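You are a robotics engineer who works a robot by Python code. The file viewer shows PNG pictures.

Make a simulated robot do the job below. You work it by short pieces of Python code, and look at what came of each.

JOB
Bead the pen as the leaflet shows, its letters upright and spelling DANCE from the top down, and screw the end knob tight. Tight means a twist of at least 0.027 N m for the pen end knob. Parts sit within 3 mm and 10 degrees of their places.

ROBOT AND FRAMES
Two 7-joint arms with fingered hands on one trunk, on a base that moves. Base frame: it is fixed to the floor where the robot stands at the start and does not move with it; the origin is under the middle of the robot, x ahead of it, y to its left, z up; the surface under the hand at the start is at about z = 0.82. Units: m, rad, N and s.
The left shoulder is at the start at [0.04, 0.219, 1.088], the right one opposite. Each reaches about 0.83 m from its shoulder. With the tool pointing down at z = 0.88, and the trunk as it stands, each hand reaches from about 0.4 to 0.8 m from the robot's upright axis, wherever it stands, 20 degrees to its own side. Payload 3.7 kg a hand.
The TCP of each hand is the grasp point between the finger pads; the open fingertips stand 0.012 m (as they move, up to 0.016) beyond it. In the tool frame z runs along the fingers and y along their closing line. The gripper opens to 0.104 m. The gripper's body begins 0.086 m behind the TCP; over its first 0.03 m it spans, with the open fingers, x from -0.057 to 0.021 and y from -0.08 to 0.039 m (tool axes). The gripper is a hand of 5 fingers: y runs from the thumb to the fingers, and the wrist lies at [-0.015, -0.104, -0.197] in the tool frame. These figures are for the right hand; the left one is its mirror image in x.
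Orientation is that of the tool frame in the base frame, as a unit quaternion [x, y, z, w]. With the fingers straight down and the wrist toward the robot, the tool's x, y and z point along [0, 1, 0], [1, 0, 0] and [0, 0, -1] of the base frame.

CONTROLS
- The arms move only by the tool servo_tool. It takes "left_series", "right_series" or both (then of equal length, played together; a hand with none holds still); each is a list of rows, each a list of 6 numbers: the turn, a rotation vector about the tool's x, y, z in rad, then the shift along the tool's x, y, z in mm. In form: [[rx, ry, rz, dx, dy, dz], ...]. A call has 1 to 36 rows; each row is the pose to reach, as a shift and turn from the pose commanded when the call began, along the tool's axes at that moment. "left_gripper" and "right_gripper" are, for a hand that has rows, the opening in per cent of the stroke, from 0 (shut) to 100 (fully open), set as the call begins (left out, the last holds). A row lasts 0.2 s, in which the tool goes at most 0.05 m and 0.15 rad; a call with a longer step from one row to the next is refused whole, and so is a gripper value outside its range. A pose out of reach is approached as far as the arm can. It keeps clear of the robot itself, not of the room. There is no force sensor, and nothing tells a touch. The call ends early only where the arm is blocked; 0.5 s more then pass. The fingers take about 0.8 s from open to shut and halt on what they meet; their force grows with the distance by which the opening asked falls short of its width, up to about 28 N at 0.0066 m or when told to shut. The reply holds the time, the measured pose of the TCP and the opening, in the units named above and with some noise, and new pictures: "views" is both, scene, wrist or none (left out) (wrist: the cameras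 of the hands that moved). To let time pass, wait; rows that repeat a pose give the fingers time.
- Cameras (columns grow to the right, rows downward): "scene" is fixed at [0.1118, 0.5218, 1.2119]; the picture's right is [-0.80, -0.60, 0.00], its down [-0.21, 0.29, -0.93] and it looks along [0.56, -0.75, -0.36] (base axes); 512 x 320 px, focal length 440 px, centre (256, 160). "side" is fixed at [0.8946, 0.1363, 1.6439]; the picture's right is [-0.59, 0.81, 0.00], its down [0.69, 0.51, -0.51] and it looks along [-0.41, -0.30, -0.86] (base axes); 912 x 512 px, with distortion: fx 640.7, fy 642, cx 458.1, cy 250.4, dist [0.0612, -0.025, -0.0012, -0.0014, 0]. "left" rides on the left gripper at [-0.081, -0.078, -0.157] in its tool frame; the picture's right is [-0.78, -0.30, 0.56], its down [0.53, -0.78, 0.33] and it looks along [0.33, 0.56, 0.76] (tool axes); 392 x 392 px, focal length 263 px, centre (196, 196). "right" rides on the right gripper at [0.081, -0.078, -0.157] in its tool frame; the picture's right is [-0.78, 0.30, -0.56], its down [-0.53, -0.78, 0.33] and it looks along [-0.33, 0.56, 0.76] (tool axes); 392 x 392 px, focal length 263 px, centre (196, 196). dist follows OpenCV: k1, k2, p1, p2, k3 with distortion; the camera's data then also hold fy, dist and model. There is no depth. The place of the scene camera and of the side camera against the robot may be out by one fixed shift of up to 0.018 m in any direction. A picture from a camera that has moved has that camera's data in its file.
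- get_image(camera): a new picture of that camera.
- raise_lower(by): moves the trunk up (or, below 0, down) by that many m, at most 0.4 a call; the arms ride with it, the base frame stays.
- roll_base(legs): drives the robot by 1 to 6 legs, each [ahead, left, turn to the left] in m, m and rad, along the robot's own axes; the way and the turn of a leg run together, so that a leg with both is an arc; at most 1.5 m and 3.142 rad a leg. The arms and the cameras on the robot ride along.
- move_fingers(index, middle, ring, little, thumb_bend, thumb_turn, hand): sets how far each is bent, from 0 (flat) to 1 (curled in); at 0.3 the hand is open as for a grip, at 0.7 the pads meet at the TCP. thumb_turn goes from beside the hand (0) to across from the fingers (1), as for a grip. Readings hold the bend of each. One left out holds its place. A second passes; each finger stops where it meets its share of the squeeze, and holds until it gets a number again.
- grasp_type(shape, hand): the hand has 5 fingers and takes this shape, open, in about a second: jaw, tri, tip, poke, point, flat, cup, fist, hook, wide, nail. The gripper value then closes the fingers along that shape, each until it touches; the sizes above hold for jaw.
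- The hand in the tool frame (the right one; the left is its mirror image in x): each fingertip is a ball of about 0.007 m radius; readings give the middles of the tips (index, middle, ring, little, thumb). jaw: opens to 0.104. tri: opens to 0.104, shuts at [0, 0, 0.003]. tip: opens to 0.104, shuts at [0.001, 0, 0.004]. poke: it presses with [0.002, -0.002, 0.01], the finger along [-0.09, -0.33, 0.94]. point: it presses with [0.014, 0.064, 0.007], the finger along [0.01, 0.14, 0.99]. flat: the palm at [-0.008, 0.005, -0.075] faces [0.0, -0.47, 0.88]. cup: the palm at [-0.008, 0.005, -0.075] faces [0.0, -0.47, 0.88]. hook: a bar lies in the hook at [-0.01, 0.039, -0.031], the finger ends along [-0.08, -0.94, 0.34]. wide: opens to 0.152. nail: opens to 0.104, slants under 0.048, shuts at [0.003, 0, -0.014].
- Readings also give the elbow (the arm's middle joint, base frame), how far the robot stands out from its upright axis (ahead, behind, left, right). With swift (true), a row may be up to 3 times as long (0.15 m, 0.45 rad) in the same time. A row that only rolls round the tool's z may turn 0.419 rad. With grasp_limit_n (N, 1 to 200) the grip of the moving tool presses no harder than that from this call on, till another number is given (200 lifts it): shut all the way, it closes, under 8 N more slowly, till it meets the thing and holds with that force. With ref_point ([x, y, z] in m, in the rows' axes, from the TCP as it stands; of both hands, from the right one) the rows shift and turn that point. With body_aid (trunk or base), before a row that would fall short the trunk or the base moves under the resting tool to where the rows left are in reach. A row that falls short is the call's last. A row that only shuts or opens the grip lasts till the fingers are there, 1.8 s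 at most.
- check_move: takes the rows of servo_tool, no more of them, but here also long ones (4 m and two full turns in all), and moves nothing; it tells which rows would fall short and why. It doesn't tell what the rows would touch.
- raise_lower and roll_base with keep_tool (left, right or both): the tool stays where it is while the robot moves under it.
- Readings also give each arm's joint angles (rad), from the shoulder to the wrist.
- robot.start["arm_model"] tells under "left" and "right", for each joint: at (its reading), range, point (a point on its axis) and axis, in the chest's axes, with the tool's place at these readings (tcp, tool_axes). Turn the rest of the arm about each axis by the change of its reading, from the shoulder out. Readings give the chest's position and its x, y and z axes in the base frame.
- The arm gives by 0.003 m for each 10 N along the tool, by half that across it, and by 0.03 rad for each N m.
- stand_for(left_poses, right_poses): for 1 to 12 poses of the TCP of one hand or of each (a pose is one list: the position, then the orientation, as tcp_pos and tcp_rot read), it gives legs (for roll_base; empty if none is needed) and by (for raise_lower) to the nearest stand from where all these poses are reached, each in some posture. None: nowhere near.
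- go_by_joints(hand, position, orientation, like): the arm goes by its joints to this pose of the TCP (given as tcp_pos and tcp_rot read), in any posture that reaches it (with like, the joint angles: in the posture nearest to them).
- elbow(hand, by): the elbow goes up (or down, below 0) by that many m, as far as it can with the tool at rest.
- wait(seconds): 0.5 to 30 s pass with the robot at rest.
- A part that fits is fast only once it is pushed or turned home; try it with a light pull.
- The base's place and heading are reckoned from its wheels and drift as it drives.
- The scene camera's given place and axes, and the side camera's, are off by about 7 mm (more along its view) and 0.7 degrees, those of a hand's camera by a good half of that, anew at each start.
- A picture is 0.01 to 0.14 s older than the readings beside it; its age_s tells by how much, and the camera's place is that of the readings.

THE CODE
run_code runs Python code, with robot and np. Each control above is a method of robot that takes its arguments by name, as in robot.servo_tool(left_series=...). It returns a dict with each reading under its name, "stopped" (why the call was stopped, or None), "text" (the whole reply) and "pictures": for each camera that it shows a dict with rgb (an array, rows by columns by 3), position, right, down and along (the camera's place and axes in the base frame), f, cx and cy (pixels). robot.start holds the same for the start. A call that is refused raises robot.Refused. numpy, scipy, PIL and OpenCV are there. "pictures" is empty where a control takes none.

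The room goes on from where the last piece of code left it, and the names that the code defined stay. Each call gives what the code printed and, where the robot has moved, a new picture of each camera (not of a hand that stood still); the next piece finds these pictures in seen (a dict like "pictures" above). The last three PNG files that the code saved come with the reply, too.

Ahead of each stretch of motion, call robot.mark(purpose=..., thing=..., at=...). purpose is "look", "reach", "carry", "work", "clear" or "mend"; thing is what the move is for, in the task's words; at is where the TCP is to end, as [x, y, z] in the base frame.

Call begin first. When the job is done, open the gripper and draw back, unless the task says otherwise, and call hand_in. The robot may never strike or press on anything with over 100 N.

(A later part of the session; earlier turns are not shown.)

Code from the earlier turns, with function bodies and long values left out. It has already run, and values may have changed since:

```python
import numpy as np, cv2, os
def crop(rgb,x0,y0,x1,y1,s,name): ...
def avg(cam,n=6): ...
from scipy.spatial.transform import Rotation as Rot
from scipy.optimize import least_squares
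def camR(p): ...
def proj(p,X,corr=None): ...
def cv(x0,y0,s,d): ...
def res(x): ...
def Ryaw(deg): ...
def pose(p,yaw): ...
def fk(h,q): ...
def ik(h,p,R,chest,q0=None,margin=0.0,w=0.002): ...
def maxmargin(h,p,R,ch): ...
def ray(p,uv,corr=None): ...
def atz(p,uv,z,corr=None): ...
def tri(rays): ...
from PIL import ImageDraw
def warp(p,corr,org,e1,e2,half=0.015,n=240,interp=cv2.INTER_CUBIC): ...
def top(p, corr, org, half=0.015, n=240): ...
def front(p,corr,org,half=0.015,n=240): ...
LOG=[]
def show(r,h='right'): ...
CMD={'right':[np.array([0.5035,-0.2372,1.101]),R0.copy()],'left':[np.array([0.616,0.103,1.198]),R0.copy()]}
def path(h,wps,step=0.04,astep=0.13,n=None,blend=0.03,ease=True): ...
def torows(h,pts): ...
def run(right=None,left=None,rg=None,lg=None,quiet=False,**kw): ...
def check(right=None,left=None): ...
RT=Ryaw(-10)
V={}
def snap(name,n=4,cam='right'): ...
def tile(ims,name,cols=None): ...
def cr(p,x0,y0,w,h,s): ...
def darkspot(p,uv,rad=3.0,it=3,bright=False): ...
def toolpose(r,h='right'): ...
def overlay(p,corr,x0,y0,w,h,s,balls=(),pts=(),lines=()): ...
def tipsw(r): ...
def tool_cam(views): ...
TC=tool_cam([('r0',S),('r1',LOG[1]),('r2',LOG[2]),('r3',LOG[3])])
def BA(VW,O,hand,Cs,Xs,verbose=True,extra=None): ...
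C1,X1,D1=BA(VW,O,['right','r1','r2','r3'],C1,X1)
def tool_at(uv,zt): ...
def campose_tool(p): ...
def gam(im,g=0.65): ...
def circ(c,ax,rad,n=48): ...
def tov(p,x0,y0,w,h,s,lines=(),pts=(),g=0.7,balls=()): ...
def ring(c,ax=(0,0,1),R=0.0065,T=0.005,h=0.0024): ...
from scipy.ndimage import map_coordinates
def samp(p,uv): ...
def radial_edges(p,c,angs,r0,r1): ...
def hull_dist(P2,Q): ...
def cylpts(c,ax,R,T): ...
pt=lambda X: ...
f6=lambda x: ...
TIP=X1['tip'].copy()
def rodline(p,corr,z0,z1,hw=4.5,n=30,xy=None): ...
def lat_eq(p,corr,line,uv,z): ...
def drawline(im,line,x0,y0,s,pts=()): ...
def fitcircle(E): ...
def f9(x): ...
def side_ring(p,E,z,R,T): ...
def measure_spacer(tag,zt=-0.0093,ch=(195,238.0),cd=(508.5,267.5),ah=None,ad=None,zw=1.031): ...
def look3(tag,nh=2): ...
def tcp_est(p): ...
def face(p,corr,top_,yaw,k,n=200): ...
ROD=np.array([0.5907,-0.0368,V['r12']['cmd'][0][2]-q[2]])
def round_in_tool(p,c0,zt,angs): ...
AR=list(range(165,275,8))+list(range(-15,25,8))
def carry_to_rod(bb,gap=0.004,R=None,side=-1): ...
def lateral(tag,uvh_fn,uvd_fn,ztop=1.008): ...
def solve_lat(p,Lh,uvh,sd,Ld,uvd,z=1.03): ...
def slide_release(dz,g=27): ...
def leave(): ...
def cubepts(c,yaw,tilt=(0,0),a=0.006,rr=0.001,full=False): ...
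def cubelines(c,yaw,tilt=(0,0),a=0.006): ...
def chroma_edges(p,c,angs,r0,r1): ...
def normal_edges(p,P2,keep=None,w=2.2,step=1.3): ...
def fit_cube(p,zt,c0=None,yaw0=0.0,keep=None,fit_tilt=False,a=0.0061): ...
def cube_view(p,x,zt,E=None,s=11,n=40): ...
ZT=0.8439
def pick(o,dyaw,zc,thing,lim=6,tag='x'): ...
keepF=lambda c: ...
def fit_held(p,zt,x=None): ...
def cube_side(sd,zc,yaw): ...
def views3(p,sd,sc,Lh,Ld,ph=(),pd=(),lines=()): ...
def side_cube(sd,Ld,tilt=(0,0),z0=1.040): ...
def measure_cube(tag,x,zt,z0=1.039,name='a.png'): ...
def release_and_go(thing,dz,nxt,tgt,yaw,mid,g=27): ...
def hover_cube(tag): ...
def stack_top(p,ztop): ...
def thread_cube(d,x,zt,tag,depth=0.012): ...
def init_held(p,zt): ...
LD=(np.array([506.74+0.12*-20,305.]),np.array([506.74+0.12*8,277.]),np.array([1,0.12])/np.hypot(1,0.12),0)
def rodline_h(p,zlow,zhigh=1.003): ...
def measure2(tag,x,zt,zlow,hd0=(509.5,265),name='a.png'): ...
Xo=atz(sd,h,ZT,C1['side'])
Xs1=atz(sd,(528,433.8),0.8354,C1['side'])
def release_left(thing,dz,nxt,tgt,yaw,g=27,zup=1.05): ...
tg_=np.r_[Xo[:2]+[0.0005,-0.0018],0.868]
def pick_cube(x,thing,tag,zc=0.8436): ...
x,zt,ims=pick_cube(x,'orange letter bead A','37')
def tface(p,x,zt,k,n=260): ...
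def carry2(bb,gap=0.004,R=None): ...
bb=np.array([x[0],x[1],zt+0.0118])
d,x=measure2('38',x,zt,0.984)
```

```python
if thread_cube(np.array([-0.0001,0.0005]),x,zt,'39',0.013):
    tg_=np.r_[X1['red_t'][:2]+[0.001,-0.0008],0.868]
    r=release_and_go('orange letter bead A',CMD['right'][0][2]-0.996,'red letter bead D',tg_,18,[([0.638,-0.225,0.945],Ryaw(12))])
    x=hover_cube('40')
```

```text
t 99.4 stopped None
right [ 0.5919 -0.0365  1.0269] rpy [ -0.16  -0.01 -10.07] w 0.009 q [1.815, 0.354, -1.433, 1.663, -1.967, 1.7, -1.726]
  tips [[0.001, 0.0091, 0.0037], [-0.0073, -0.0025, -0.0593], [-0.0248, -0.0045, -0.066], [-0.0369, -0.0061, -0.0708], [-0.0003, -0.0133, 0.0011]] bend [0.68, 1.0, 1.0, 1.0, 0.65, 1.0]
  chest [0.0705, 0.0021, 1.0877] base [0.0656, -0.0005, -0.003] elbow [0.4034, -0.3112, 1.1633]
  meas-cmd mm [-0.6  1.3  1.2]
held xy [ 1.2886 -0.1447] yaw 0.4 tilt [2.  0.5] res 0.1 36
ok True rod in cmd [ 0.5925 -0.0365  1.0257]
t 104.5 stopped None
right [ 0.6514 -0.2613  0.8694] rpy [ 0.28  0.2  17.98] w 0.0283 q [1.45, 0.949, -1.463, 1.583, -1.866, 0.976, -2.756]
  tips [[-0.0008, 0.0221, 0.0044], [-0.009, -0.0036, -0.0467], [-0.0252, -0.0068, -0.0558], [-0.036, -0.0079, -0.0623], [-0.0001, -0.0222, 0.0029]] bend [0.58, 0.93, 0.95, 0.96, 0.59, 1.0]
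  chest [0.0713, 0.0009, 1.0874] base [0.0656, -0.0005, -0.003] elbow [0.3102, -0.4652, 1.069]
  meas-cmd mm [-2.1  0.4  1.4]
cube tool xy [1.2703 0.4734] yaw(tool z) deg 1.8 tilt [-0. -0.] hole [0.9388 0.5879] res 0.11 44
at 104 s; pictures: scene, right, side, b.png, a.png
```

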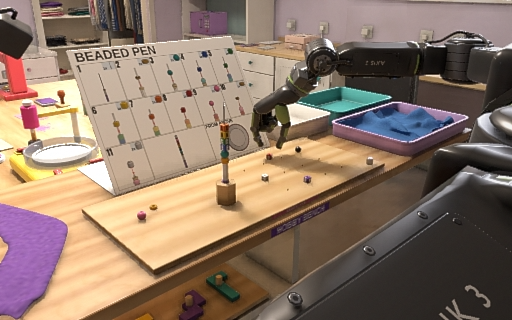

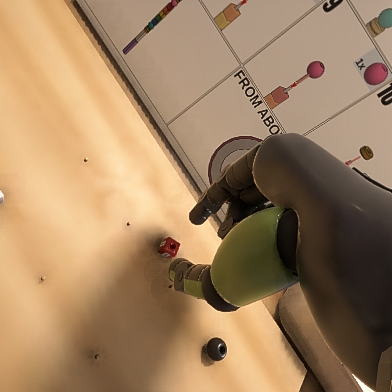

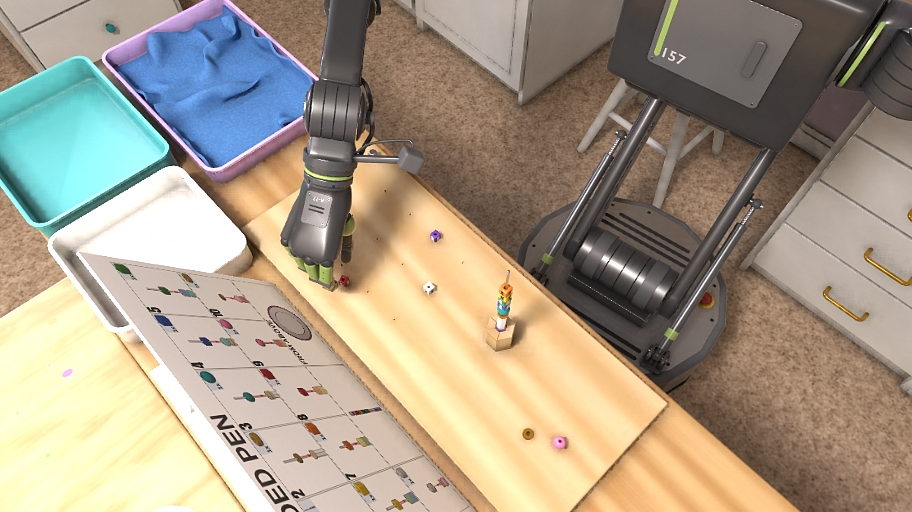

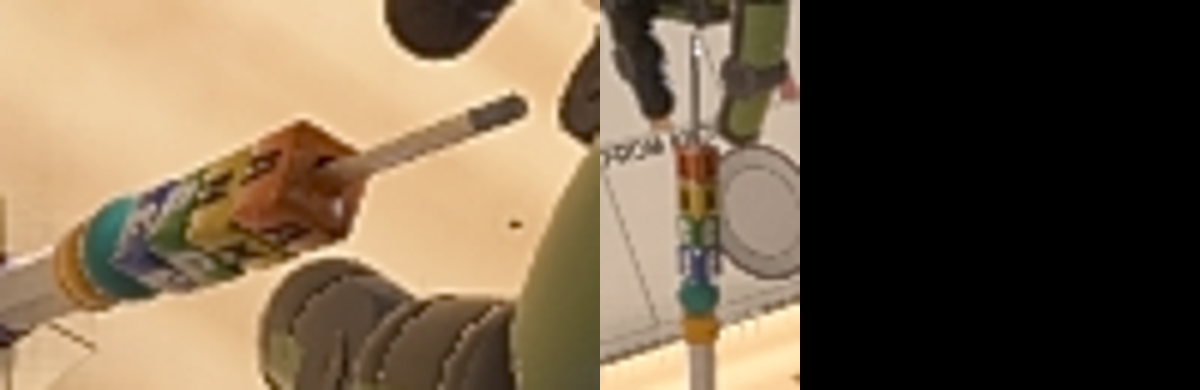

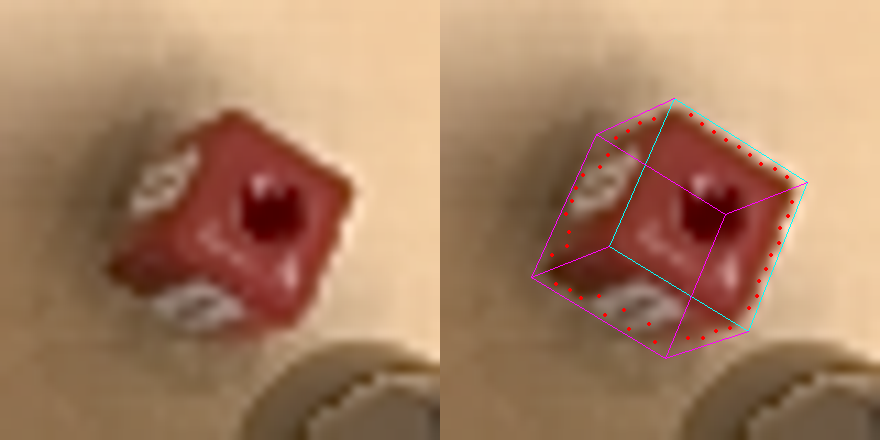

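```python
x,zt,ims=pick_cube(x,'red letter bead D','41')
tile(ims+[tface(V['r41c'],x,zt,0,360)],'b.png')
ROD[:2]=[0.5922,-0.0362]
if LOG[-1]['right_width']>0.005 and np.abs(x[3:]).max()<0.08 and np.linalg.norm(x[:2])<0.003:
    bb=np.array([x[0],x[1],zt+0.0118])
    r=run(carry2(bb,0.0045))
    d,x=measure2('42',x,zt,0.995)
```

```text
t 105.5 stopped None
right [ 0.6537 -0.2583  0.8449] rpy [ 0.23  0.46 16.1 ] w 0.0283 q [1.408, 0.935, -1.478, 1.58, -1.93, 0.939, -2.688]
  tips [[-0.0008, 0.0221, 0.0044], [-0.009, -0.0036, -0.0467], [-0.0252, -0.0068, -0.0558], [-0.036, -0.0079, -0.0623], [-0.0001, -0.0222, 0.0029]] bend [0.58, 0.93, 0.95, 0.96, 0.59, 1.0]
  chest [0.0714, 0.0008, 1.0874] base [0.0656, -0.0005, -0.003] elbow [0.3121, -0.464, 1.0594]
  meas-cmd mm [-0.3  2.2  1.3]
t 107.6 stopped None
right [ 0.6542 -0.258   0.8446] rpy [ 0.07  0.48 16.1 ] w 0.0085 q [1.407, 0.934, -1.48, 1.578, -1.93, 0.937, -2.688]
  tips [[0.0015, 0.0072, 0.004], [-0.0086, -0.0042, -0.055], [-0.0252, -0.0051, -0.0629], [-0.0361, -0.0065, -0.068], [-0.0005, -0.0137, 0.0023]] bend [0.68, 0.98, 1.0, 1.0, 0.65, 1.0]
  chest [0.0712, 0.0009, 1.0874] base [0.0656, -0.0005, -0.003] elbow [0.3146, -0.4633, 1.0571]
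  meas-cmd mm [0.2 2.5 1. ]
t 108.9 stopped None
right [ 0.6524 -0.2584  0.8721] rpy [ 0.05  0.32 16.1 ] w 0.0085 q [1.454, 0.939, -1.457, 1.592, -1.895, 0.997, -2.7]
  tips [[0.0015, 0.0072, 0.004], [-0.0086, -0.0017, -0.059], [-0.0248, -0.0051, -0.0644], [-0.0372, -0.0059, -0.0697], [-0.0005, -0.0137, 0.0023]] bend [0.68, 1.0, 1.0, 1.0, 0.65, 1.0]
  chest [0.0712, 0.0009, 1.0874] base [0.0656, -0.0005, -0.003] elbow [0.3132, -0.4653, 1.0663]
  meas-cmd mm [-1.6  2.1  0.5]
zt 0.0006430006167760681
hole [191.4915 243.9013] [-1.1564 -1.5238  1.243 ]
held xy [-0.8829 -1.7693] yaw -1.5 tilt [-1.   1.4] res 0.12 26
t 112.7 stopped None
right [ 0.5931 -0.036   1.0405] rpy [ 0.06  0.25 -9.98] w 0.0085 q [1.843, 0.346, -1.433, 1.639, -1.943, 1.696, -1.74]
  tips [[0.0015, 0.0072, 0.004], [-0.0086, -0.0017, -0.059], [-0.0248, -0.0051, -0.0644], [-0.0372, -0.0059, -0.0697], [-0.0005, -0.0137, 0.0023]] bend [0.68, 1.0, 1.0, 1.0, 0.65, 1.0]
  chest [0.0697, 0.0021, 1.0873] base [0.0656, -0.0005, -0.003] elbow [0.4047, -0.3074, 1.1741]
  meas-cmd mm [-1.  -0.4  1.6]
held xy [-0.8901 -1.8081] yaw -2.8 tilt [-1.1  1.5] res 0.11 26
lat mm [-0.02, -1.56] bead-rod [ 0.9206 -1.2823]
at 113 s; pictures: scene, right, side, b.png, a.png
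```

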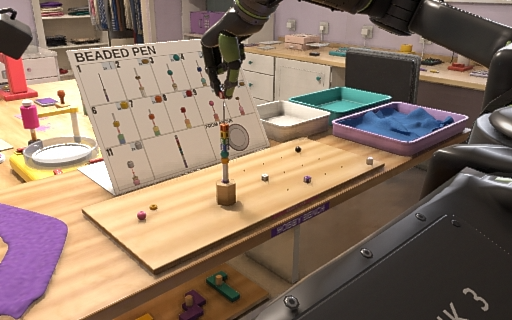

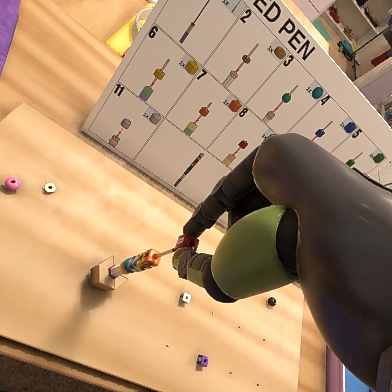

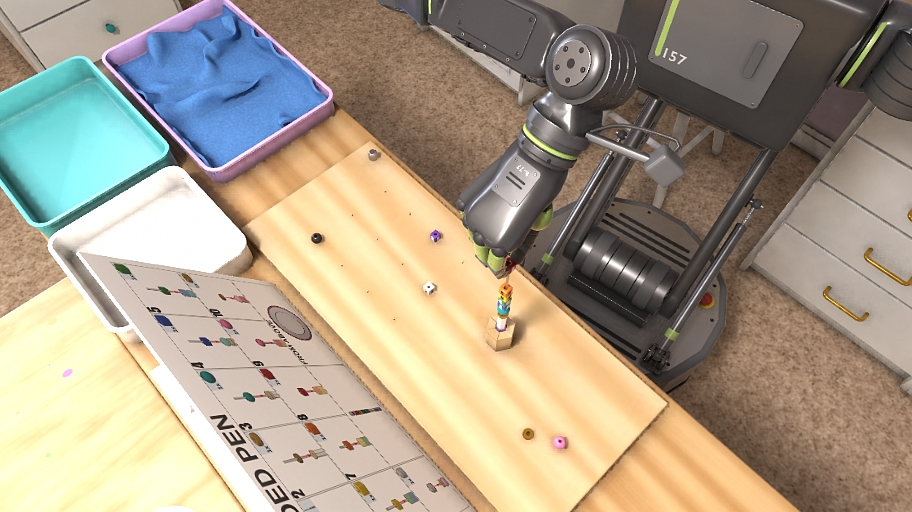

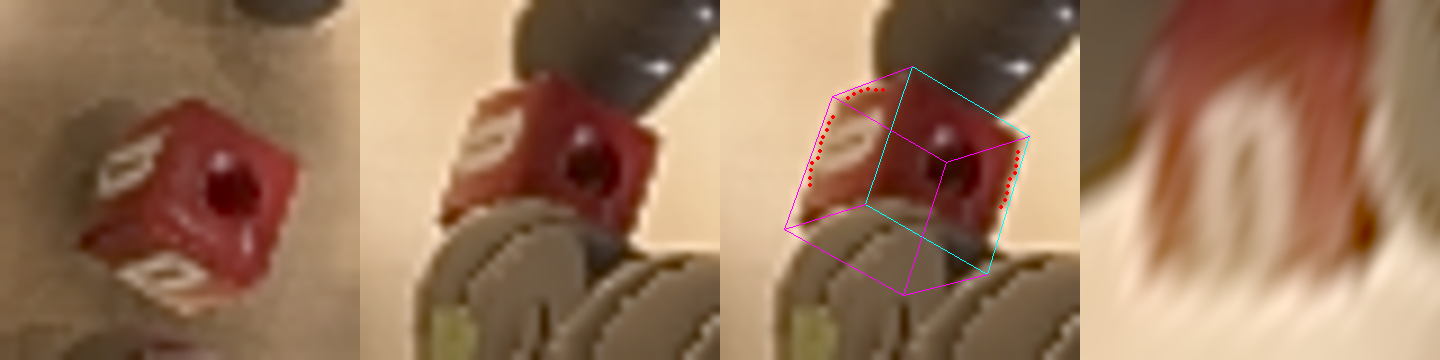

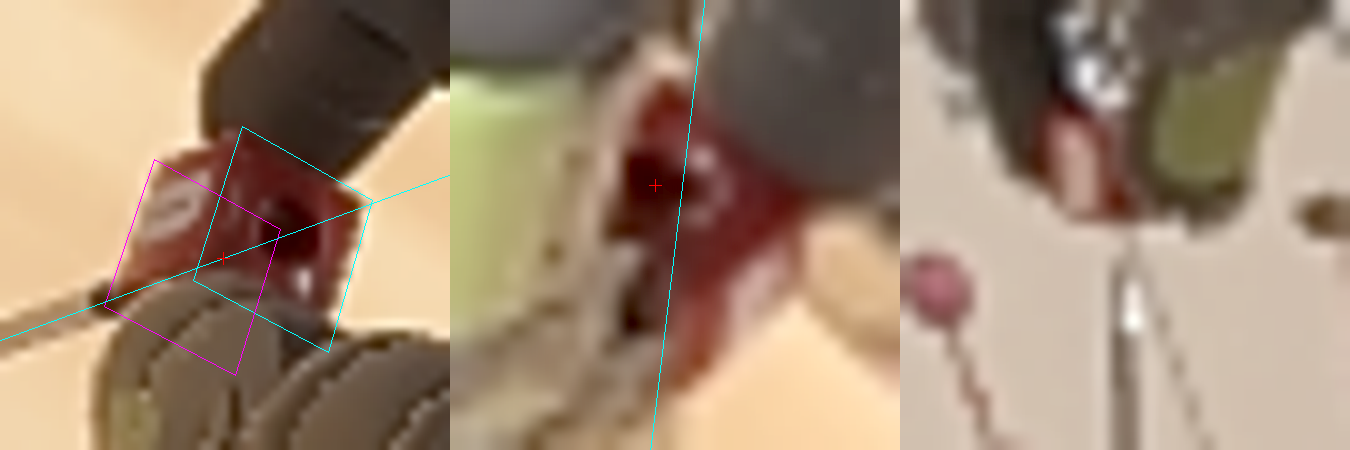

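```python
sd=V['d42']; uvd,im=side_cube(sd,LD,z0=1.040); J,e=lat_eq(sd,C1['side'],LD,uvd,1.03); sl=e/np.linalg.norm(J); print('side lat',sl*1000); im.save('c.png')
if abs(sl)<0.0009:
    d=np.linalg.solve(np.array([[-0.81,-0.585],[-0.465,0.885]]),[-0.00002,sl]); print(d*1000)
    ok=thread_cube(d,x,zt,'43',0.0135); look3('43')
```

```text
side fit [-0.4582 -0.6332] 0.014
side lat -0.2607403938457858
[ 0.1721 -0.2042]
t 114.0 stopped None
right [ 0.593  -0.0342  1.0266] rpy [ 0.06  0.25 -9.98] w 0.0085 q [1.824, 0.351, -1.447, 1.658, -1.96, 1.684, -1.721]
  tips [[0.0015, 0.0072, 0.004], [-0.0086, -0.0017, -0.059], [-0.0248, -0.0051, -0.0644], [-0.0372, -0.0059, -0.0697], [-0.0005, -0.0137, 0.0023]] bend [0.68, 1.0, 1.0, 1.0, 0.65, 1.0]
  chest [0.0697, 0.002, 1.0873] base [0.0656, -0.0005, -0.003] elbow [0.4052, -0.3094, 1.1671]
  meas-cmd mm [-0.9  1.2  1.2]
held xy [-0.909 -1.744] yaw -3.3 tilt [-1.   1.6] res 0.1 26
ok True rod in cmd [ 0.592  -0.036   1.0254]
at 114 s; pictures: scene, right, side, c.png, a.png
```

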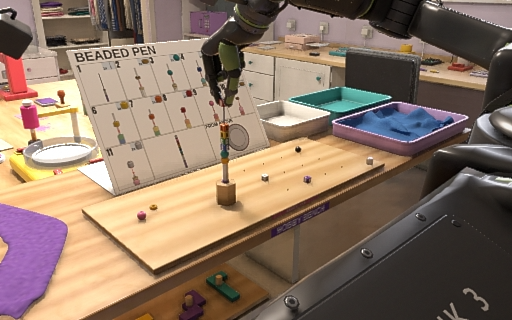

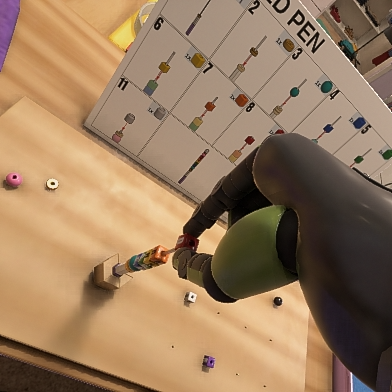

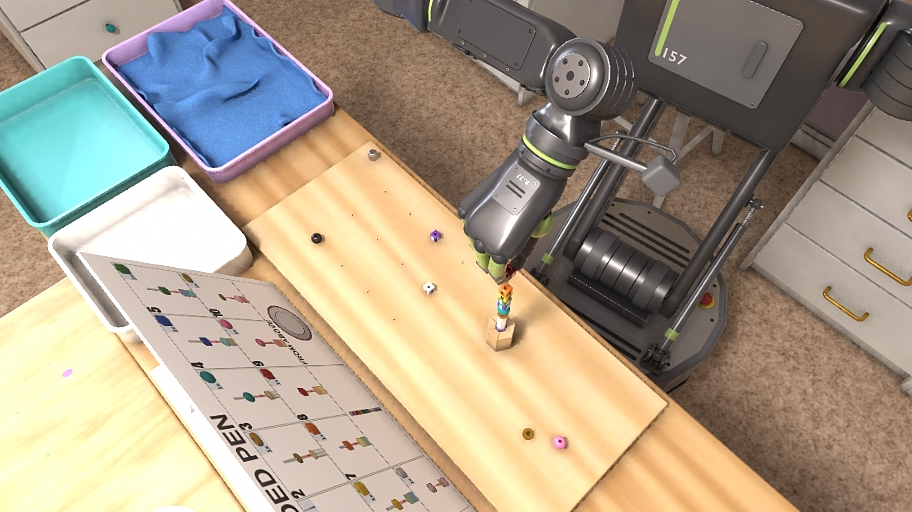

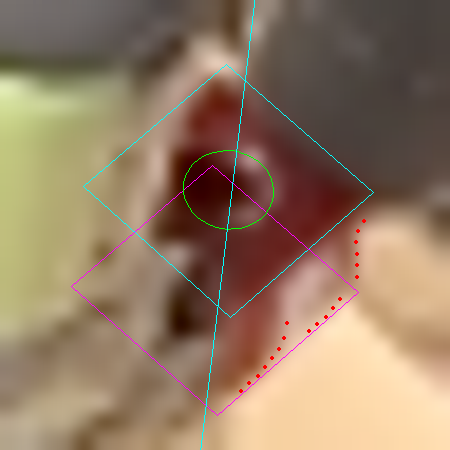

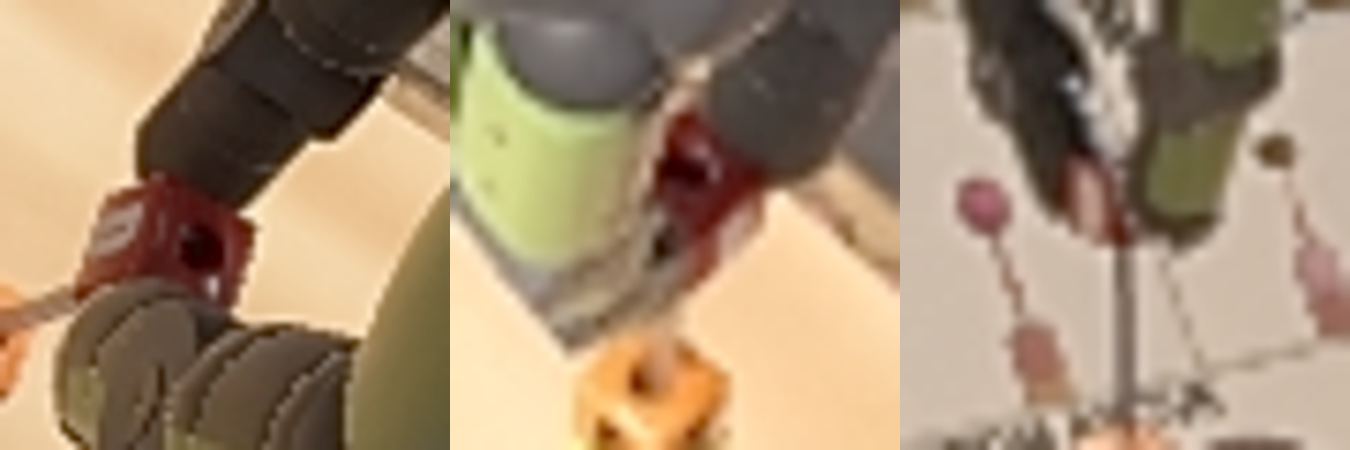

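```python
tg_=np.r_[X1['pink'][:2]+[0.001,-0.0018],0.868]
c=check([(np.r_[CMD['right'][0][:2],1.05],RT),(np.array([0.63,0.065,1.05]),Ryaw(-5)),(np.r_[tg_[:2],0.95],Ryaw(0)),(np.r_[tg_[:2],0.844],Ryaw(0))]); print(c)
if c.startswith('every row'):
    r=release_left('red letter bead D',CMD['right'][0][2]-0.9975,'pink round bead',tg_,0)
    p=snap('r44',3)
    E=radial_edges(p,(170.8,247),range(0,360,15),7,13); c,e=fitcircle(E); E=radial_edges(p,c[:2],range(0,360,15),8,12); c,e=fitcircle(E); print(c,e)
    z=(tcp_est(p)[2]*2+0.8688)/3; o=tool_at(c[:2],z-0.8392); print(o*1000,'hole offset',darkspot(p,c[:2]+[4,-1.7],3)-c[:2])
    im=tov(p,150,227,40,40,10); dr=ImageDraw.Draw(im); q=(c[:2]-[150,227])*10; dr.ellipse([q[0]-c[2]*10,q[1]-c[2]*10,q[0]+c[2]*10,q[1]+c[2]*10],outline='cyan'); im.save('a.png')
    print('teal ref',darkspot(V['r14'],(175,245.5),3)-[170.94,247.31])
```

```text
every row is in reach
right fingertips at the last pose, as now bent (base frame): [[0.671, 0.104, 0.841], [0.661, 0.094, 0.904], [0.658, 0.078, 0.91], [0.657, 0.066, 0.915], [0.649, 0.103, 0.842]]
t 119.4 stopped None
right [0.6631 0.103  0.869 ] rpy [ 0.16  0.49 -0.16] w 0.0298 q [1.567, -0.073, -1.635, 1.091, -2.152, 1.281, -1.866]
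  tips [[0.0008, 0.0214, 0.0044], [-0.0097, -0.004, -0.0483], [-0.0252, -0.0066, -0.0548], [-0.037, -0.0076, -0.0616], [0.0003, -0.0224, 0.0032]] bend [0.58, 0.93, 0.95, 0.96, 0.58, 1.0]
  chest [0.071, 0.0034, 1.0862] base [0.0656, -0.0005, -0.003] elbow [0.4228, -0.1735, 1.0822]
  meas-cmd mm [-0.8  1.4  1. ]
[169.9094 248.9351  10.2809] 0.3209057224287662
[ 1.0647 -0.7874 29.3561] hole offset [ 4.4923 -1.5322]
teal ref [ 3.9079 -1.4511]
at 119 s; pictures: scene, right, side, b.png, a.png
```

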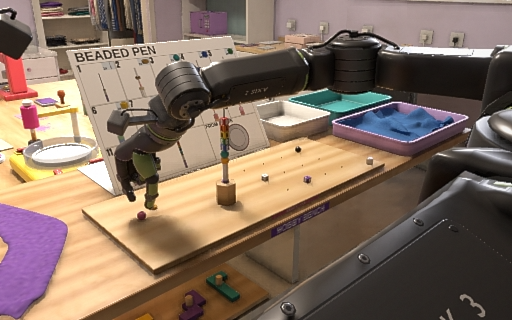

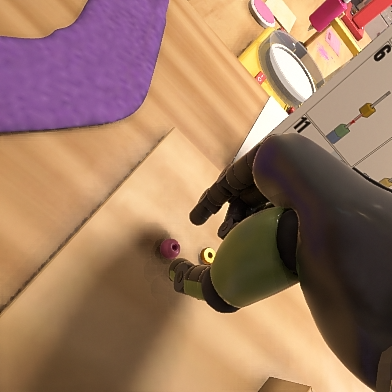

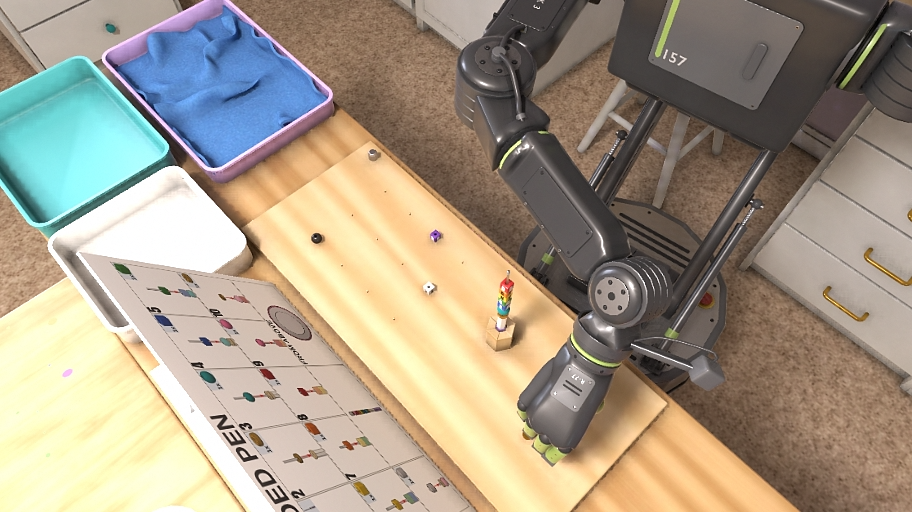

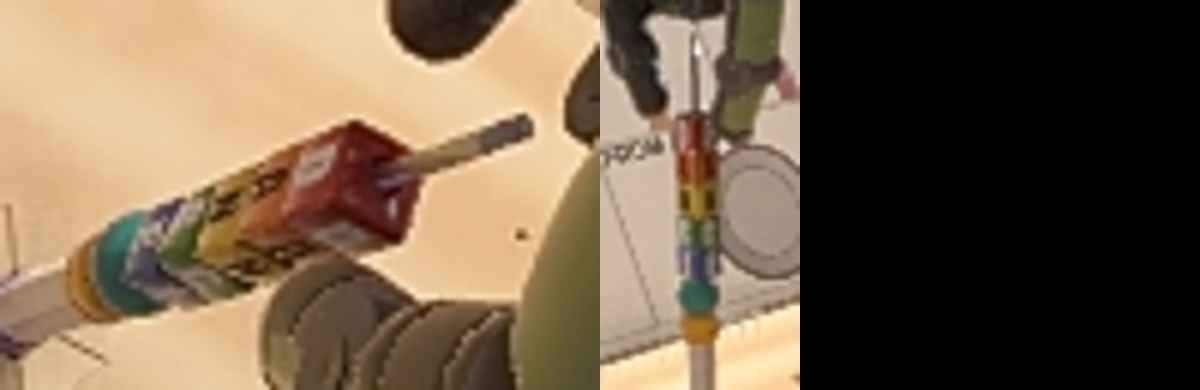

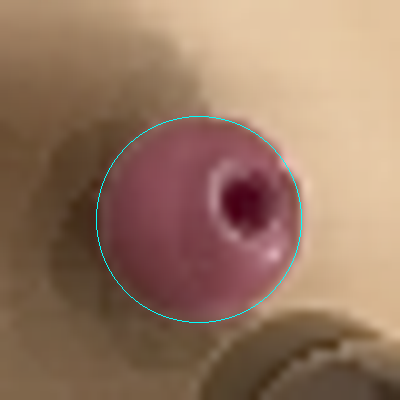

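```python
o=tool_at(c[:2]+[0.35,-0.1],z-0.8392)
zg,pa,pb,p=pick(np.r_[o[:2],0],0,0.8438,'pink round bead',tag='45'); zc=zg-0.8392; print(zc)
oa,ca,ha=round_in_tool(pa,(187.5,242.5),zc,range(0,360,15))
o,c,h=round_in_tool(p,(187.5,242.8),zc,AR)
tile([tov(pa,166,222,42,42,10),tov(pb,166,222,42,42,10),tov(p,166,222,42,42,10)],'a.png')
```

```text
t 120.5 stopped None
right [0.6628 0.103  0.8451] rpy [ 0.16  0.49 -0.16] w 0.0298 q [1.532, -0.077, -1.663, 1.086, -2.18, 1.25, -1.841]
  tips [[0.0008, 0.0214, 0.0044], [-0.0097, -0.004, -0.0483], [-0.0252, -0.0066, -0.0548], [-0.037, -0.0076, -0.0616], [0.0003, -0.0224, 0.0032]] bend [0.58, 0.93, 0.95, 0.96, 0.58, 1.0]
  chest [0.071, 0.0034, 1.0862] base [0.0656, -0.0005, -0.003] elbow [0.4221, -0.1754, 1.0709]
  meas-cmd mm [-0.9  0.8  1.3]
t 122.2 stopped None
right [0.6629 0.1033 0.8451] rpy [ 0.16  0.49 -0.16] w 0.0088 q [1.531, -0.079, -1.663, 1.082, -2.18, 1.25, -1.843]
  tips [[0.0009, 0.0104, 0.0045], [-0.0076, -0.0042, -0.0526], [-0.025, -0.0071, -0.0604], [-0.0359, -0.0076, -0.0659], [-0.0002, -0.0131, 0.0031]] bend [0.67, 0.96, 0.98, 0.99, 0.66, 1.0]
  chest [0.0708, 0.0034, 1.0862] base [0.0656, -0.0005, -0.003] elbow [0.4238, -0.1734, 1.0723]
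  meas-cmd mm [-0.8  1.1  1.3]
t 123.6 stopped None
right [0.6622 0.1025 0.8725] rpy [0.16 0.32 0.  ] w 0.0087 q [1.58, -0.072, -1.635, 1.096, -2.143, 1.285, -1.866]
  tips [[0.0009, 0.0104, 0.0045], [-0.0074, -0.0032, -0.0579], [-0.0248, -0.0047, -0.0649], [-0.0361, -0.0037, -0.0709], [-0.0002, -0.0131, 0.0031]] bend [0.67, 1.0, 1.0, 1.0, 0.66, 1.0]
  chest [0.0709, 0.0034, 1.0862] base [0.0656, -0.0005, -0.003] elbow [0.4244, -0.1748, 1.09]
  meas-cmd mm [-1.5  0.3  0.7]
0.005669180604128576
circle [186.3707 242.1526  11.0682] 0.59 tool [ 0.9316 -0.2136  5.6692] hole offset px [ 5.4734 -2.233 ]
circle [185.9645 243.0531  11.0324] 0.15 tool [ 0.9961 -0.9822  5.6692] hole offset px [ 5.3436 -1.9598]
at 124 s; pictures: scene, right, side, a.png
```

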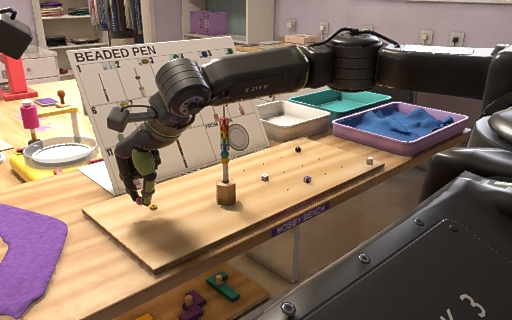

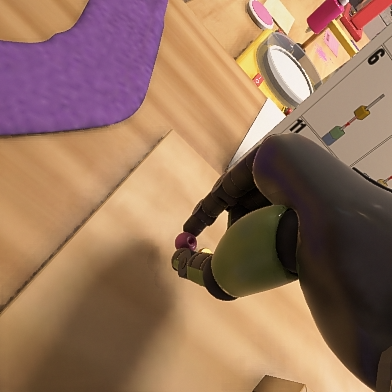

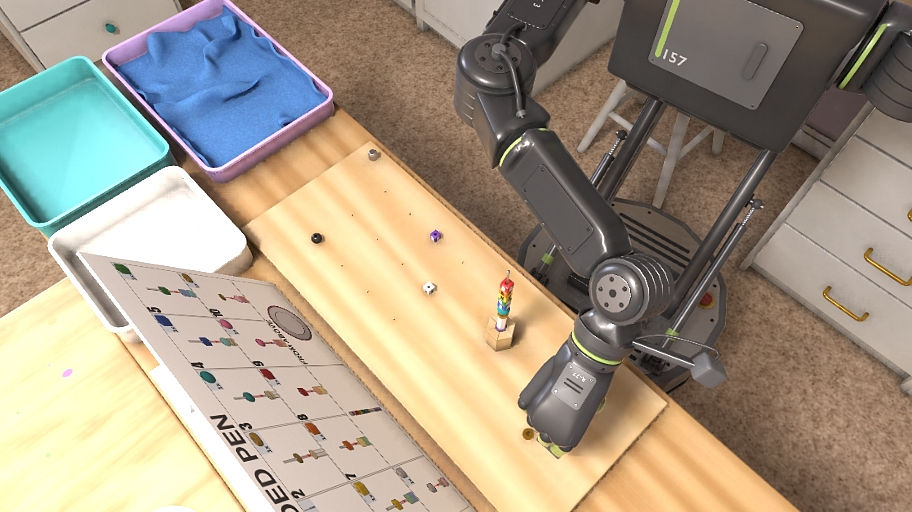

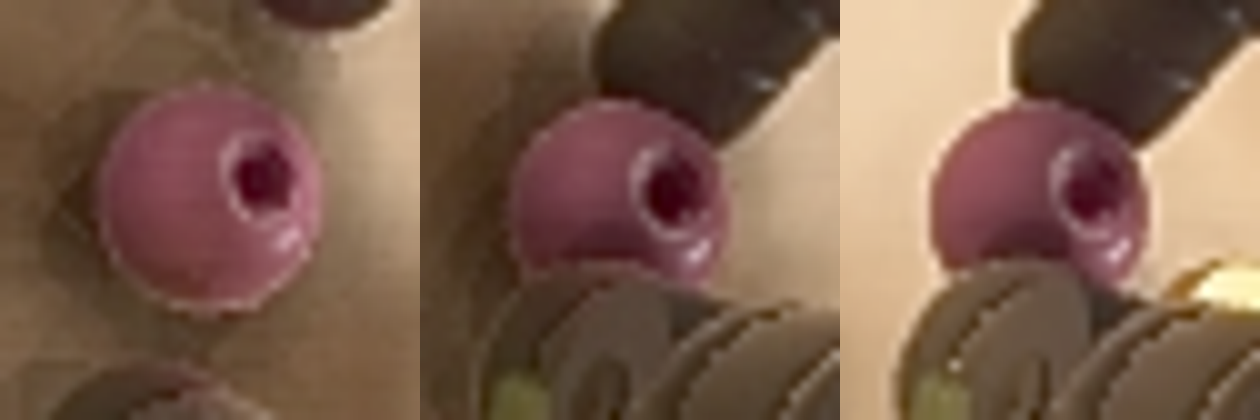

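```python
ROD[:2]=[0.5921,-0.0361]
zc=0.006; o=tool_at(c[:2],zc)
r=run(carry2(o+[0,0,0.007],0.0055))
def reg(ref,cur,x0,y0,x1,y1):
    a=cv2.GaussianBlur(ref['rgb'].astype(np.float32),(0,0),0.7); b=cv2.GaussianBlur(cur['rgb'].astype(np.float32),(0,0),0.7)
    T=a[y0:y1,x0:x1]; m=cv2.matchTemplate(b[y0-14:y1+14,x0-14:x1+14],T,cv2.TM_CCOEFF_NORMED); j,i=np.unravel_index(m.argmax(),m.shape)
    yy,xx=np.mgrid[y0:y1,x0:x1]
    def f(x): return np.concatenate([(map_coordinates(b[:,:,k],[yy+x[1],xx+x[0]],order=1)*x[2+k]-T[:,:,k]).ravel() for k in range(3)])
    s=least_squares(f,[i-14+.01,j-14+.01,1,1,1],loss='soft_l1',f_scale=10); return s.x[:2]
def line_by_stack(p,ref='r42',zl=0.995):
    m,dd,_,_=rodline_h(V[ref],zl); nn=np.array([-dd[1],dd[0]])
    s1=reg(V[ref],p,118,252,148,276); s2=reg(V[ref],p,172,286,222,372)
    d=lambda z_,X: (np.r_[X,z_]-p['position'])@p['along']
    k1=1/d(0.945,TIP[:2]); k2=1/d(0.84,[0.555,-0.18]); k0=1/d(1.028,TIP[:2])
    sh=s1@nn*k0/k1
    print('stack shift',s1,'-> perp at bead',round(sh,2))
    m2=m+nn*sh; return (m2-dd*10,m2+dd*14,nn,0)
for t_,zl in (('38',0.984),('32',0.98),('33',0.98)):
    Lb=line_by_stack(V['r'+t_]); m,dd,_,_=rodline_h(V['r'+t_],zl); q=m+dd*((186-m[0])/dd[0]); print(t_,'check px',(q-Lb[1])@Lb[2])
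def short_rod(p,Lb,u0,u1):
    a,b,nn,_=Lb; dd=(b-a)/np.linalg.norm(b-a); offs=[]
    for u in np.arange(u0,u1,0.5):
        c=a+dd*((u-a[0])/dd[0]); ss=np.linspace(-4,4,41); v=samp(p,c+ss[:,None]*nn)
        bg=np.maximum(v[:3].mean(0),v[-3:].mean(0)); k=(bg-v)@np.array([0.6,0.4,0.0]); k=np.clip(k-0.35*k.max(),0,None); offs.append((k*ss).sum()/k.sum())
    return np.round(offs,2)
p=snap('r46',4); sd=snap('d46',3,'side'); sc=snap('s46',2,'scene')
Lh=line_by_stack(p); print('rod piece',short_rod(p,Lh,166,174))
o,c,h=round_in_tool(p,(186,243),zc,AR)
Ed=radial_edges(sd,(509.4,265.0),[-150,-135,-120,-105,-15,0,15,30,45,60,75,90],5,9); cd,e=fitcircle(Ed); print(cd,e)
d=solve_lat(p,Lh,c[:2],sd,LD,cd[:2])
v=views3(p,sd,sc,Lh,LD,[c[:2]],[cd[:2]]); dr=ImageDraw.Draw(v[1]); q=(cd[:2]-[497,253])*18.75; dr.ellipse([q[0]-cd[2]*18.75,q[1]-cd[2]*18.75,q[0]+cd[2]*18.75,q[1]+cd[2]*18.75],outline='lime'); tile(v,'a.png')
```

```text
t 126.6 stopped None
right [ 0.5919 -0.0357  1.0412] rpy [ 0.07  0.09 -9.98] w 0.0098 q [1.857, 0.351, -1.442, 1.642, -1.93, 1.695, -1.738]
  tips [[0.0009, 0.0104, 0.0045], [-0.0074, -0.0032, -0.0579], [-0.0242, -0.0047, -0.0652], [-0.0361, -0.0037, -0.0709], [0.001, -0.0135, 0.0034]] bend [0.67, 1.0, 1.0, 1.0, 0.65, 1.0]
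  chest [0.0711, 0.0007, 1.0857] base [0.0656, -0.0005, -0.003] elbow [0.4003, -0.311, 1.1747]
  meas-cmd mm [-0.9  1.4  0.7]
stack shift [-0.9448 -2.225 ] -> perp at bead -3.18
38 check px 0.13636247908388271
stack shift [ 1.7891 -0.4308] -> perp at bead 0.28
32 check px -0.36963113940959574
stack shift [ 1.0115 -2.8695] -> perp at bead -3.09
33 check px -0.47969086793584803
stack shift [-1.3634 -1.8297] -> perp at bead -2.88
rod piece [0.28 0.12 0.12 0.32 0.42 0.24 0.13 0.34 0.36 0.24 0.16 0.08 0.   0.03 0.1  0.04]
circle [185.8148 242.6885  11.054 ] 0.2 tool [ 1.0462 -0.6356  6.    ] hole offset px [ 4.8574 -1.8126]
[509.7268 264.6801   7.216 ] 0.3634387272387373
lat mm [0.07, 0.59] bead-rod [-0.4036  0.4573]
at 127 s; pictures: scene, right, side, a.png
```

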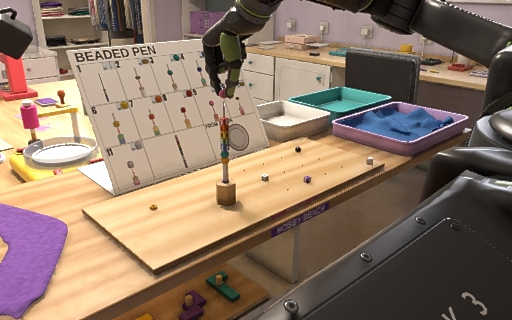

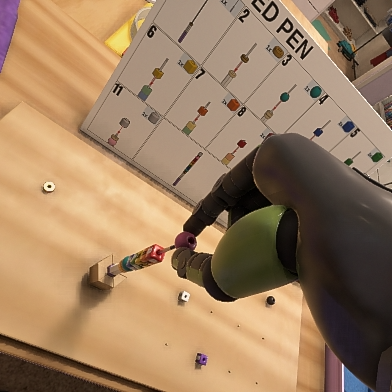

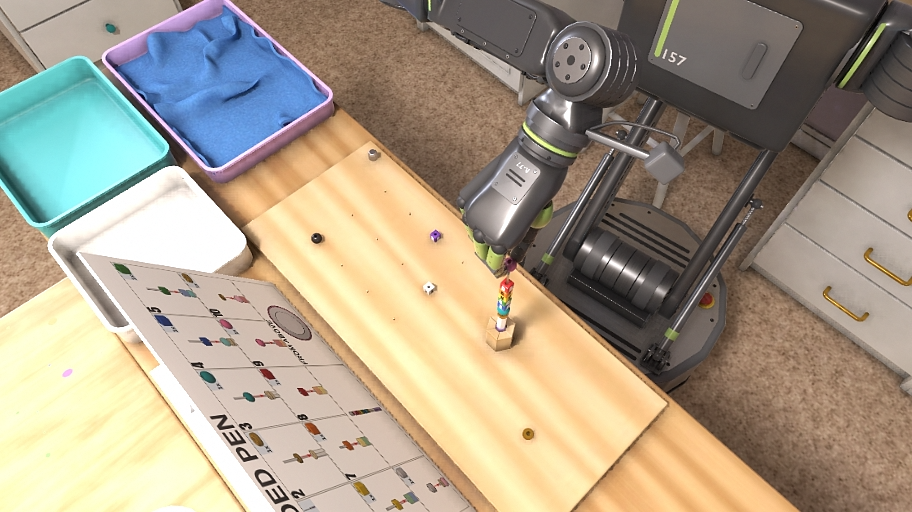

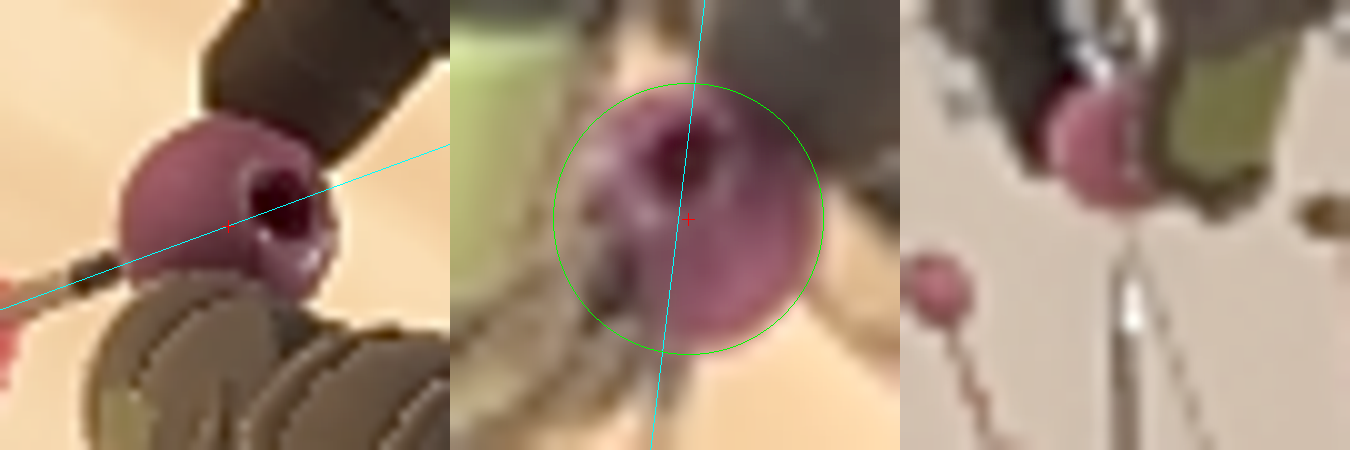

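```python
p0=CMD['right'][0]+[0.0002,-0.00035,0]
r=run([(p0+[0,0,-z],RT) for z in (0.0015,0.004,0.0065,0.0095,0.014)])
p=snap('r47',2); o2,c2,h2=round_in_tool(p,(186,243),zc,list(range(185,275,8))+list(range(-15,25,8)))
ok=np.linalg.norm(c2[:2]-c[:2])<0.9 and np.linalg.norm(h2-h)<0.9 and r['right_tcp_pos'][2]-CMD['right'][0][2]<0.003
print(ok,'rod in cmd',CMD['right'][0]+RT@o)
look3('47')
if ok:
    sd=V['d47']; tg_=np.r_[Xs1[:2]+[0.001,-0.0035],0.885]
    c_=check([(np.r_[CMD['right'][0][:2],1.05],RT),(np.array([0.635,0.065,1.05]),Ryaw(-5)),(np.r_[tg_[:2],0.95],Ryaw(0)),(np.r_[tg_[:2],0.822],Ryaw(0))]); print(c_)
```

```text
t 128.0 stopped None
right [ 0.5926 -0.037   1.0285] rpy [ 0.07  0.09 -9.98] w 0.0098 q [1.817, 0.356, -1.435, 1.665, -1.965, 1.695, -1.724]
  tips [[0.0009, 0.0104, 0.0045], [-0.0074, -0.0032, -0.0579], [-0.0242, -0.0047, -0.0652], [-0.0361, -0.0037, -0.0709], [0.001, -0.0135, 0.0034]] bend [0.67, 1.0, 1.0, 1.0, 0.65, 1.0]
  chest [0.0702, 0.0021, 1.0884] base [0.0656, -0.0005, -0.003] elbow [0.4034, -0.313, 1.1673]
  meas-cmd mm [-0.4  0.4  2. ]
circle [185.7927 242.7433  11.0381] 0.13 tool [ 1.0481 -0.6814  6.    ] hole offset px [ 4.8946 -1.809 ]
True rod in cmd [ 0.5925 -0.0363  1.0205]
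every row is in reach
right fingertips at the last pose, as now bent (base frame): [[0.686, 0.065, 0.819], [0.673, 0.056, 0.881], [0.672, 0.039, 0.888], [0.671, 0.027, 0.894], [0.662, 0.065, 0.82]]
at 128 s; pictures: scene, right, side, a.png
```

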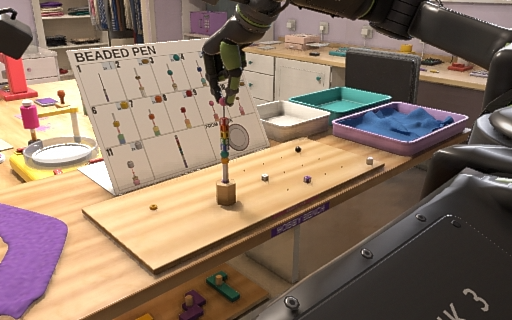

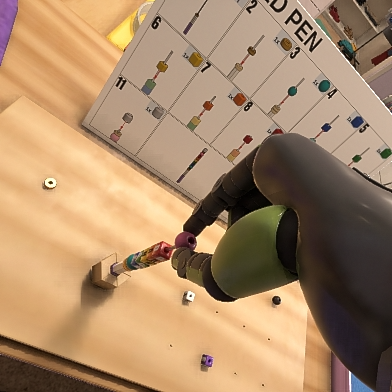

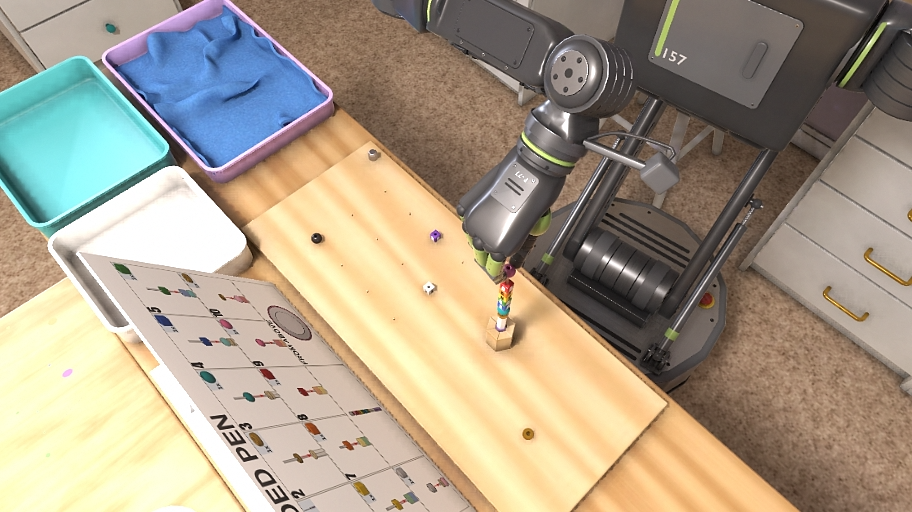

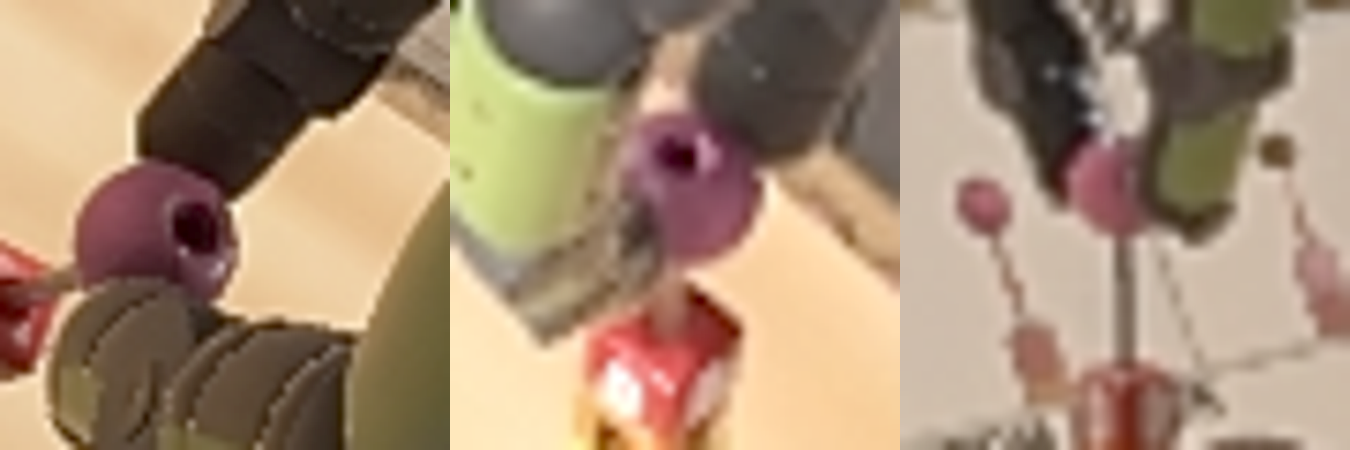

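```python
def segd(a,b,P_):
    d=b-a; t=np.clip((P_-a)@d/(d@d),0,1); return np.linalg.norm(a+t[:,None]*d-P_,axis=1).min()
PEN=np.array([[TIP[0],TIP[1],z] for z in np.linspace(0.87,1.022,30)])
def clear(q,ch):
    p,R,pts=fk('right',q); pts=[x+ch for x in pts]; p=p+ch
    ax5=None
    return dict(fore=round(segd(pts[4],pts[5],PEN),3),el=round(segd(pts[3],pts[4],PEN),3),j6=round(segd(pts[5],pts[6],PEN),3),hand=round(segd(pts[6],p+R@np.array([-0.017,0,-0.08]),PEN),3),j6pos=pts[5].round(3),elbow=pts[3].round(3))
rp=V['r45a']['r']; ch=np.array(rp['chest position']); qp=np.array(rp['right_joint angles'])
print('pink',clear(qp,ch))
rs=V['r7']['r']; print('sp2',clear(np.array(rs['right_joint angles']),np.array(rs['chest position'])))
for yaw in (0,-10,-20,-30,-40):
    for z in (0.824,0.87):
        q,e=ik('right',np.r_[Xs1[:2],z],Ryaw(yaw),ch,q0=qp,margin=0.03); print(yaw,z,round(e*1000,1),q.round(2),clear(q,ch))
    print('   ',check([(np.r_[CMD['right'][0][:2],1.05],RT),(np.array([0.635,0.065,1.05]),Ryaw(yaw)),(np.r_[tg_[:2],0.95],Ryaw(yaw)),(np.r_[tg_[:2],0.822],Ryaw(yaw))]).split('\n')[0])
```

```text
pink {'fore': np.float64(0.087), 'el': np.float64(0.133), 'j6': np.float64(0.124), 'hand': np.float64(0.124), 'j6pos': array([0.557, 0.089, 1.045]), 'elbow': array([ 0.423, -0.171,  1.074])}
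sp2 {'fore': np.float64(0.147), 'el': np.float64(0.151), 'j6': np.float64(0.198), 'hand': np.float64(0.159), 'j6pos': array([0.457, 0.14 , 1.024]), 'elbow': array([ 0.417, -0.149,  1.057])}
0 0.824 0.0 [ 1.5   0.02 -1.69  1.12 -2.21  1.19 -1.86] {'fore': np.float64(0.056), 'el': np.float64(0.142), 'j6': np.float64(0.086), 'hand': np.float64(0.087), 'j6pos': array([0.572, 0.051, 1.021]), 'elbow': array([ 0.425, -0.2  ,  1.062])}
0 0.87 0.0 [ 1.57  0.03 -1.64  1.15 -2.15  1.25 -1.9 ] {'fore': np.float64(0.074), 'el': np.float64(0.152), 'j6': np.float64(0.087), 'hand': np.float64(0.087), 'j6pos': array([0.572, 0.051, 1.067]), 'elbow': array([ 0.426, -0.203,  1.086])}
    every row is in reach
-10 0.824 0.0 [ 1.5  -0.04 -1.69  1.06 -2.22  1.29 -1.72] {'fore': np.float64(0.066), 'el': np.float64(0.133), 'j6': np.float64(0.1), 'hand': np.float64(0.099), 'j6pos': array([0.57 , 0.07 , 1.021]), 'elbow': array([ 0.424, -0.181,  1.062])}
-10 0.87 0.0 [ 1.57 -0.03 -1.65  1.09 -2.17  1.35 -1.75] {'fore': np.float64(0.082), 'el': np.float64(0.143), 'j6': np.float64(0.1), 'hand': np.float64(0.099), 'j6pos': array([0.57 , 0.07 , 1.067]), 'elbow': array([ 0.425, -0.185,  1.087])}
    every row is in reach
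-20 0.824 0.0 [ 1.49 -0.11 -1.69  0.97 -2.22  1.38 -1.59] {'fore': np.float64(0.074), 'el': np.float64(0.124), 'j6': np.float64(0.112), 'hand': np.float64(0.109), 'j6pos': array([0.573, 0.088, 1.021]), 'elbow': array([ 0.421, -0.16 ,  1.061])}
-20 0.87 0.0 [ 1.57 -0.1  -1.65  1.   -2.17  1.44 -1.63] {'fore': np.float64(0.089), 'el': np.float64(0.135), 'j6': np.float64(0.112), 'hand': np.float64(0.109), 'j6pos': array([0.573, 0.088, 1.067]), 'elbow': array([ 0.422, -0.164,  1.086])}
    every row is in reach
-30 0.824 0.0 [ 1.49 -0.19 -1.69  0.85 -2.21  1.46 -1.49] {'fore': np.float64(0.083), 'el': np.float64(0.119), 'j6': np.float64(0.125), 'hand': np.float64(0.114), 'j6pos': array([0.578, 0.105, 1.021]), 'elbow': array([ 0.415, -0.136,  1.06 ])}
-30 0.87 0.0 [ 1.57 -0.18 -1.65  0.89 -2.17  1.53 -1.52] {'fore': np.float64(0.096), 'el': np.float64(0.129), 'j6': np.float64(0.125), 'hand': np.float64(0.114), 'j6pos': array([0.578, 0.105, 1.067]), 'elbow': array([ 0.418, -0.14 ,  1.085])}
    every row is in reach
-40 0.824 0.0 [ 1.48 -0.28 -1.69  0.69 -2.2   1.53 -1.42] {'fore': np.float64(0.093), 'el': np.float64(0.118), 'j6': np.float64(0.137), 'hand': np.float64(0.115), 'j6pos': array([0.586, 0.122, 1.021]), 'elbow': array([ 0.406, -0.107,  1.057])}
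-40 0.87 0.0 [ 1.56 -0.27 -1.65  0.72 -2.16  1.6  -1.44] {'fore': np.float64(0.104), 'el': np.float64(0.127), 'j6': np.float64(0.137), 'hand': np.float64(0.115), 'j6pos': array([0.586, 0.122, 1.067]), 'elbow': array([ 0.409, -0.112,  1.083])}
    every row is in reach
at 128 s; pictures: scene, side
```

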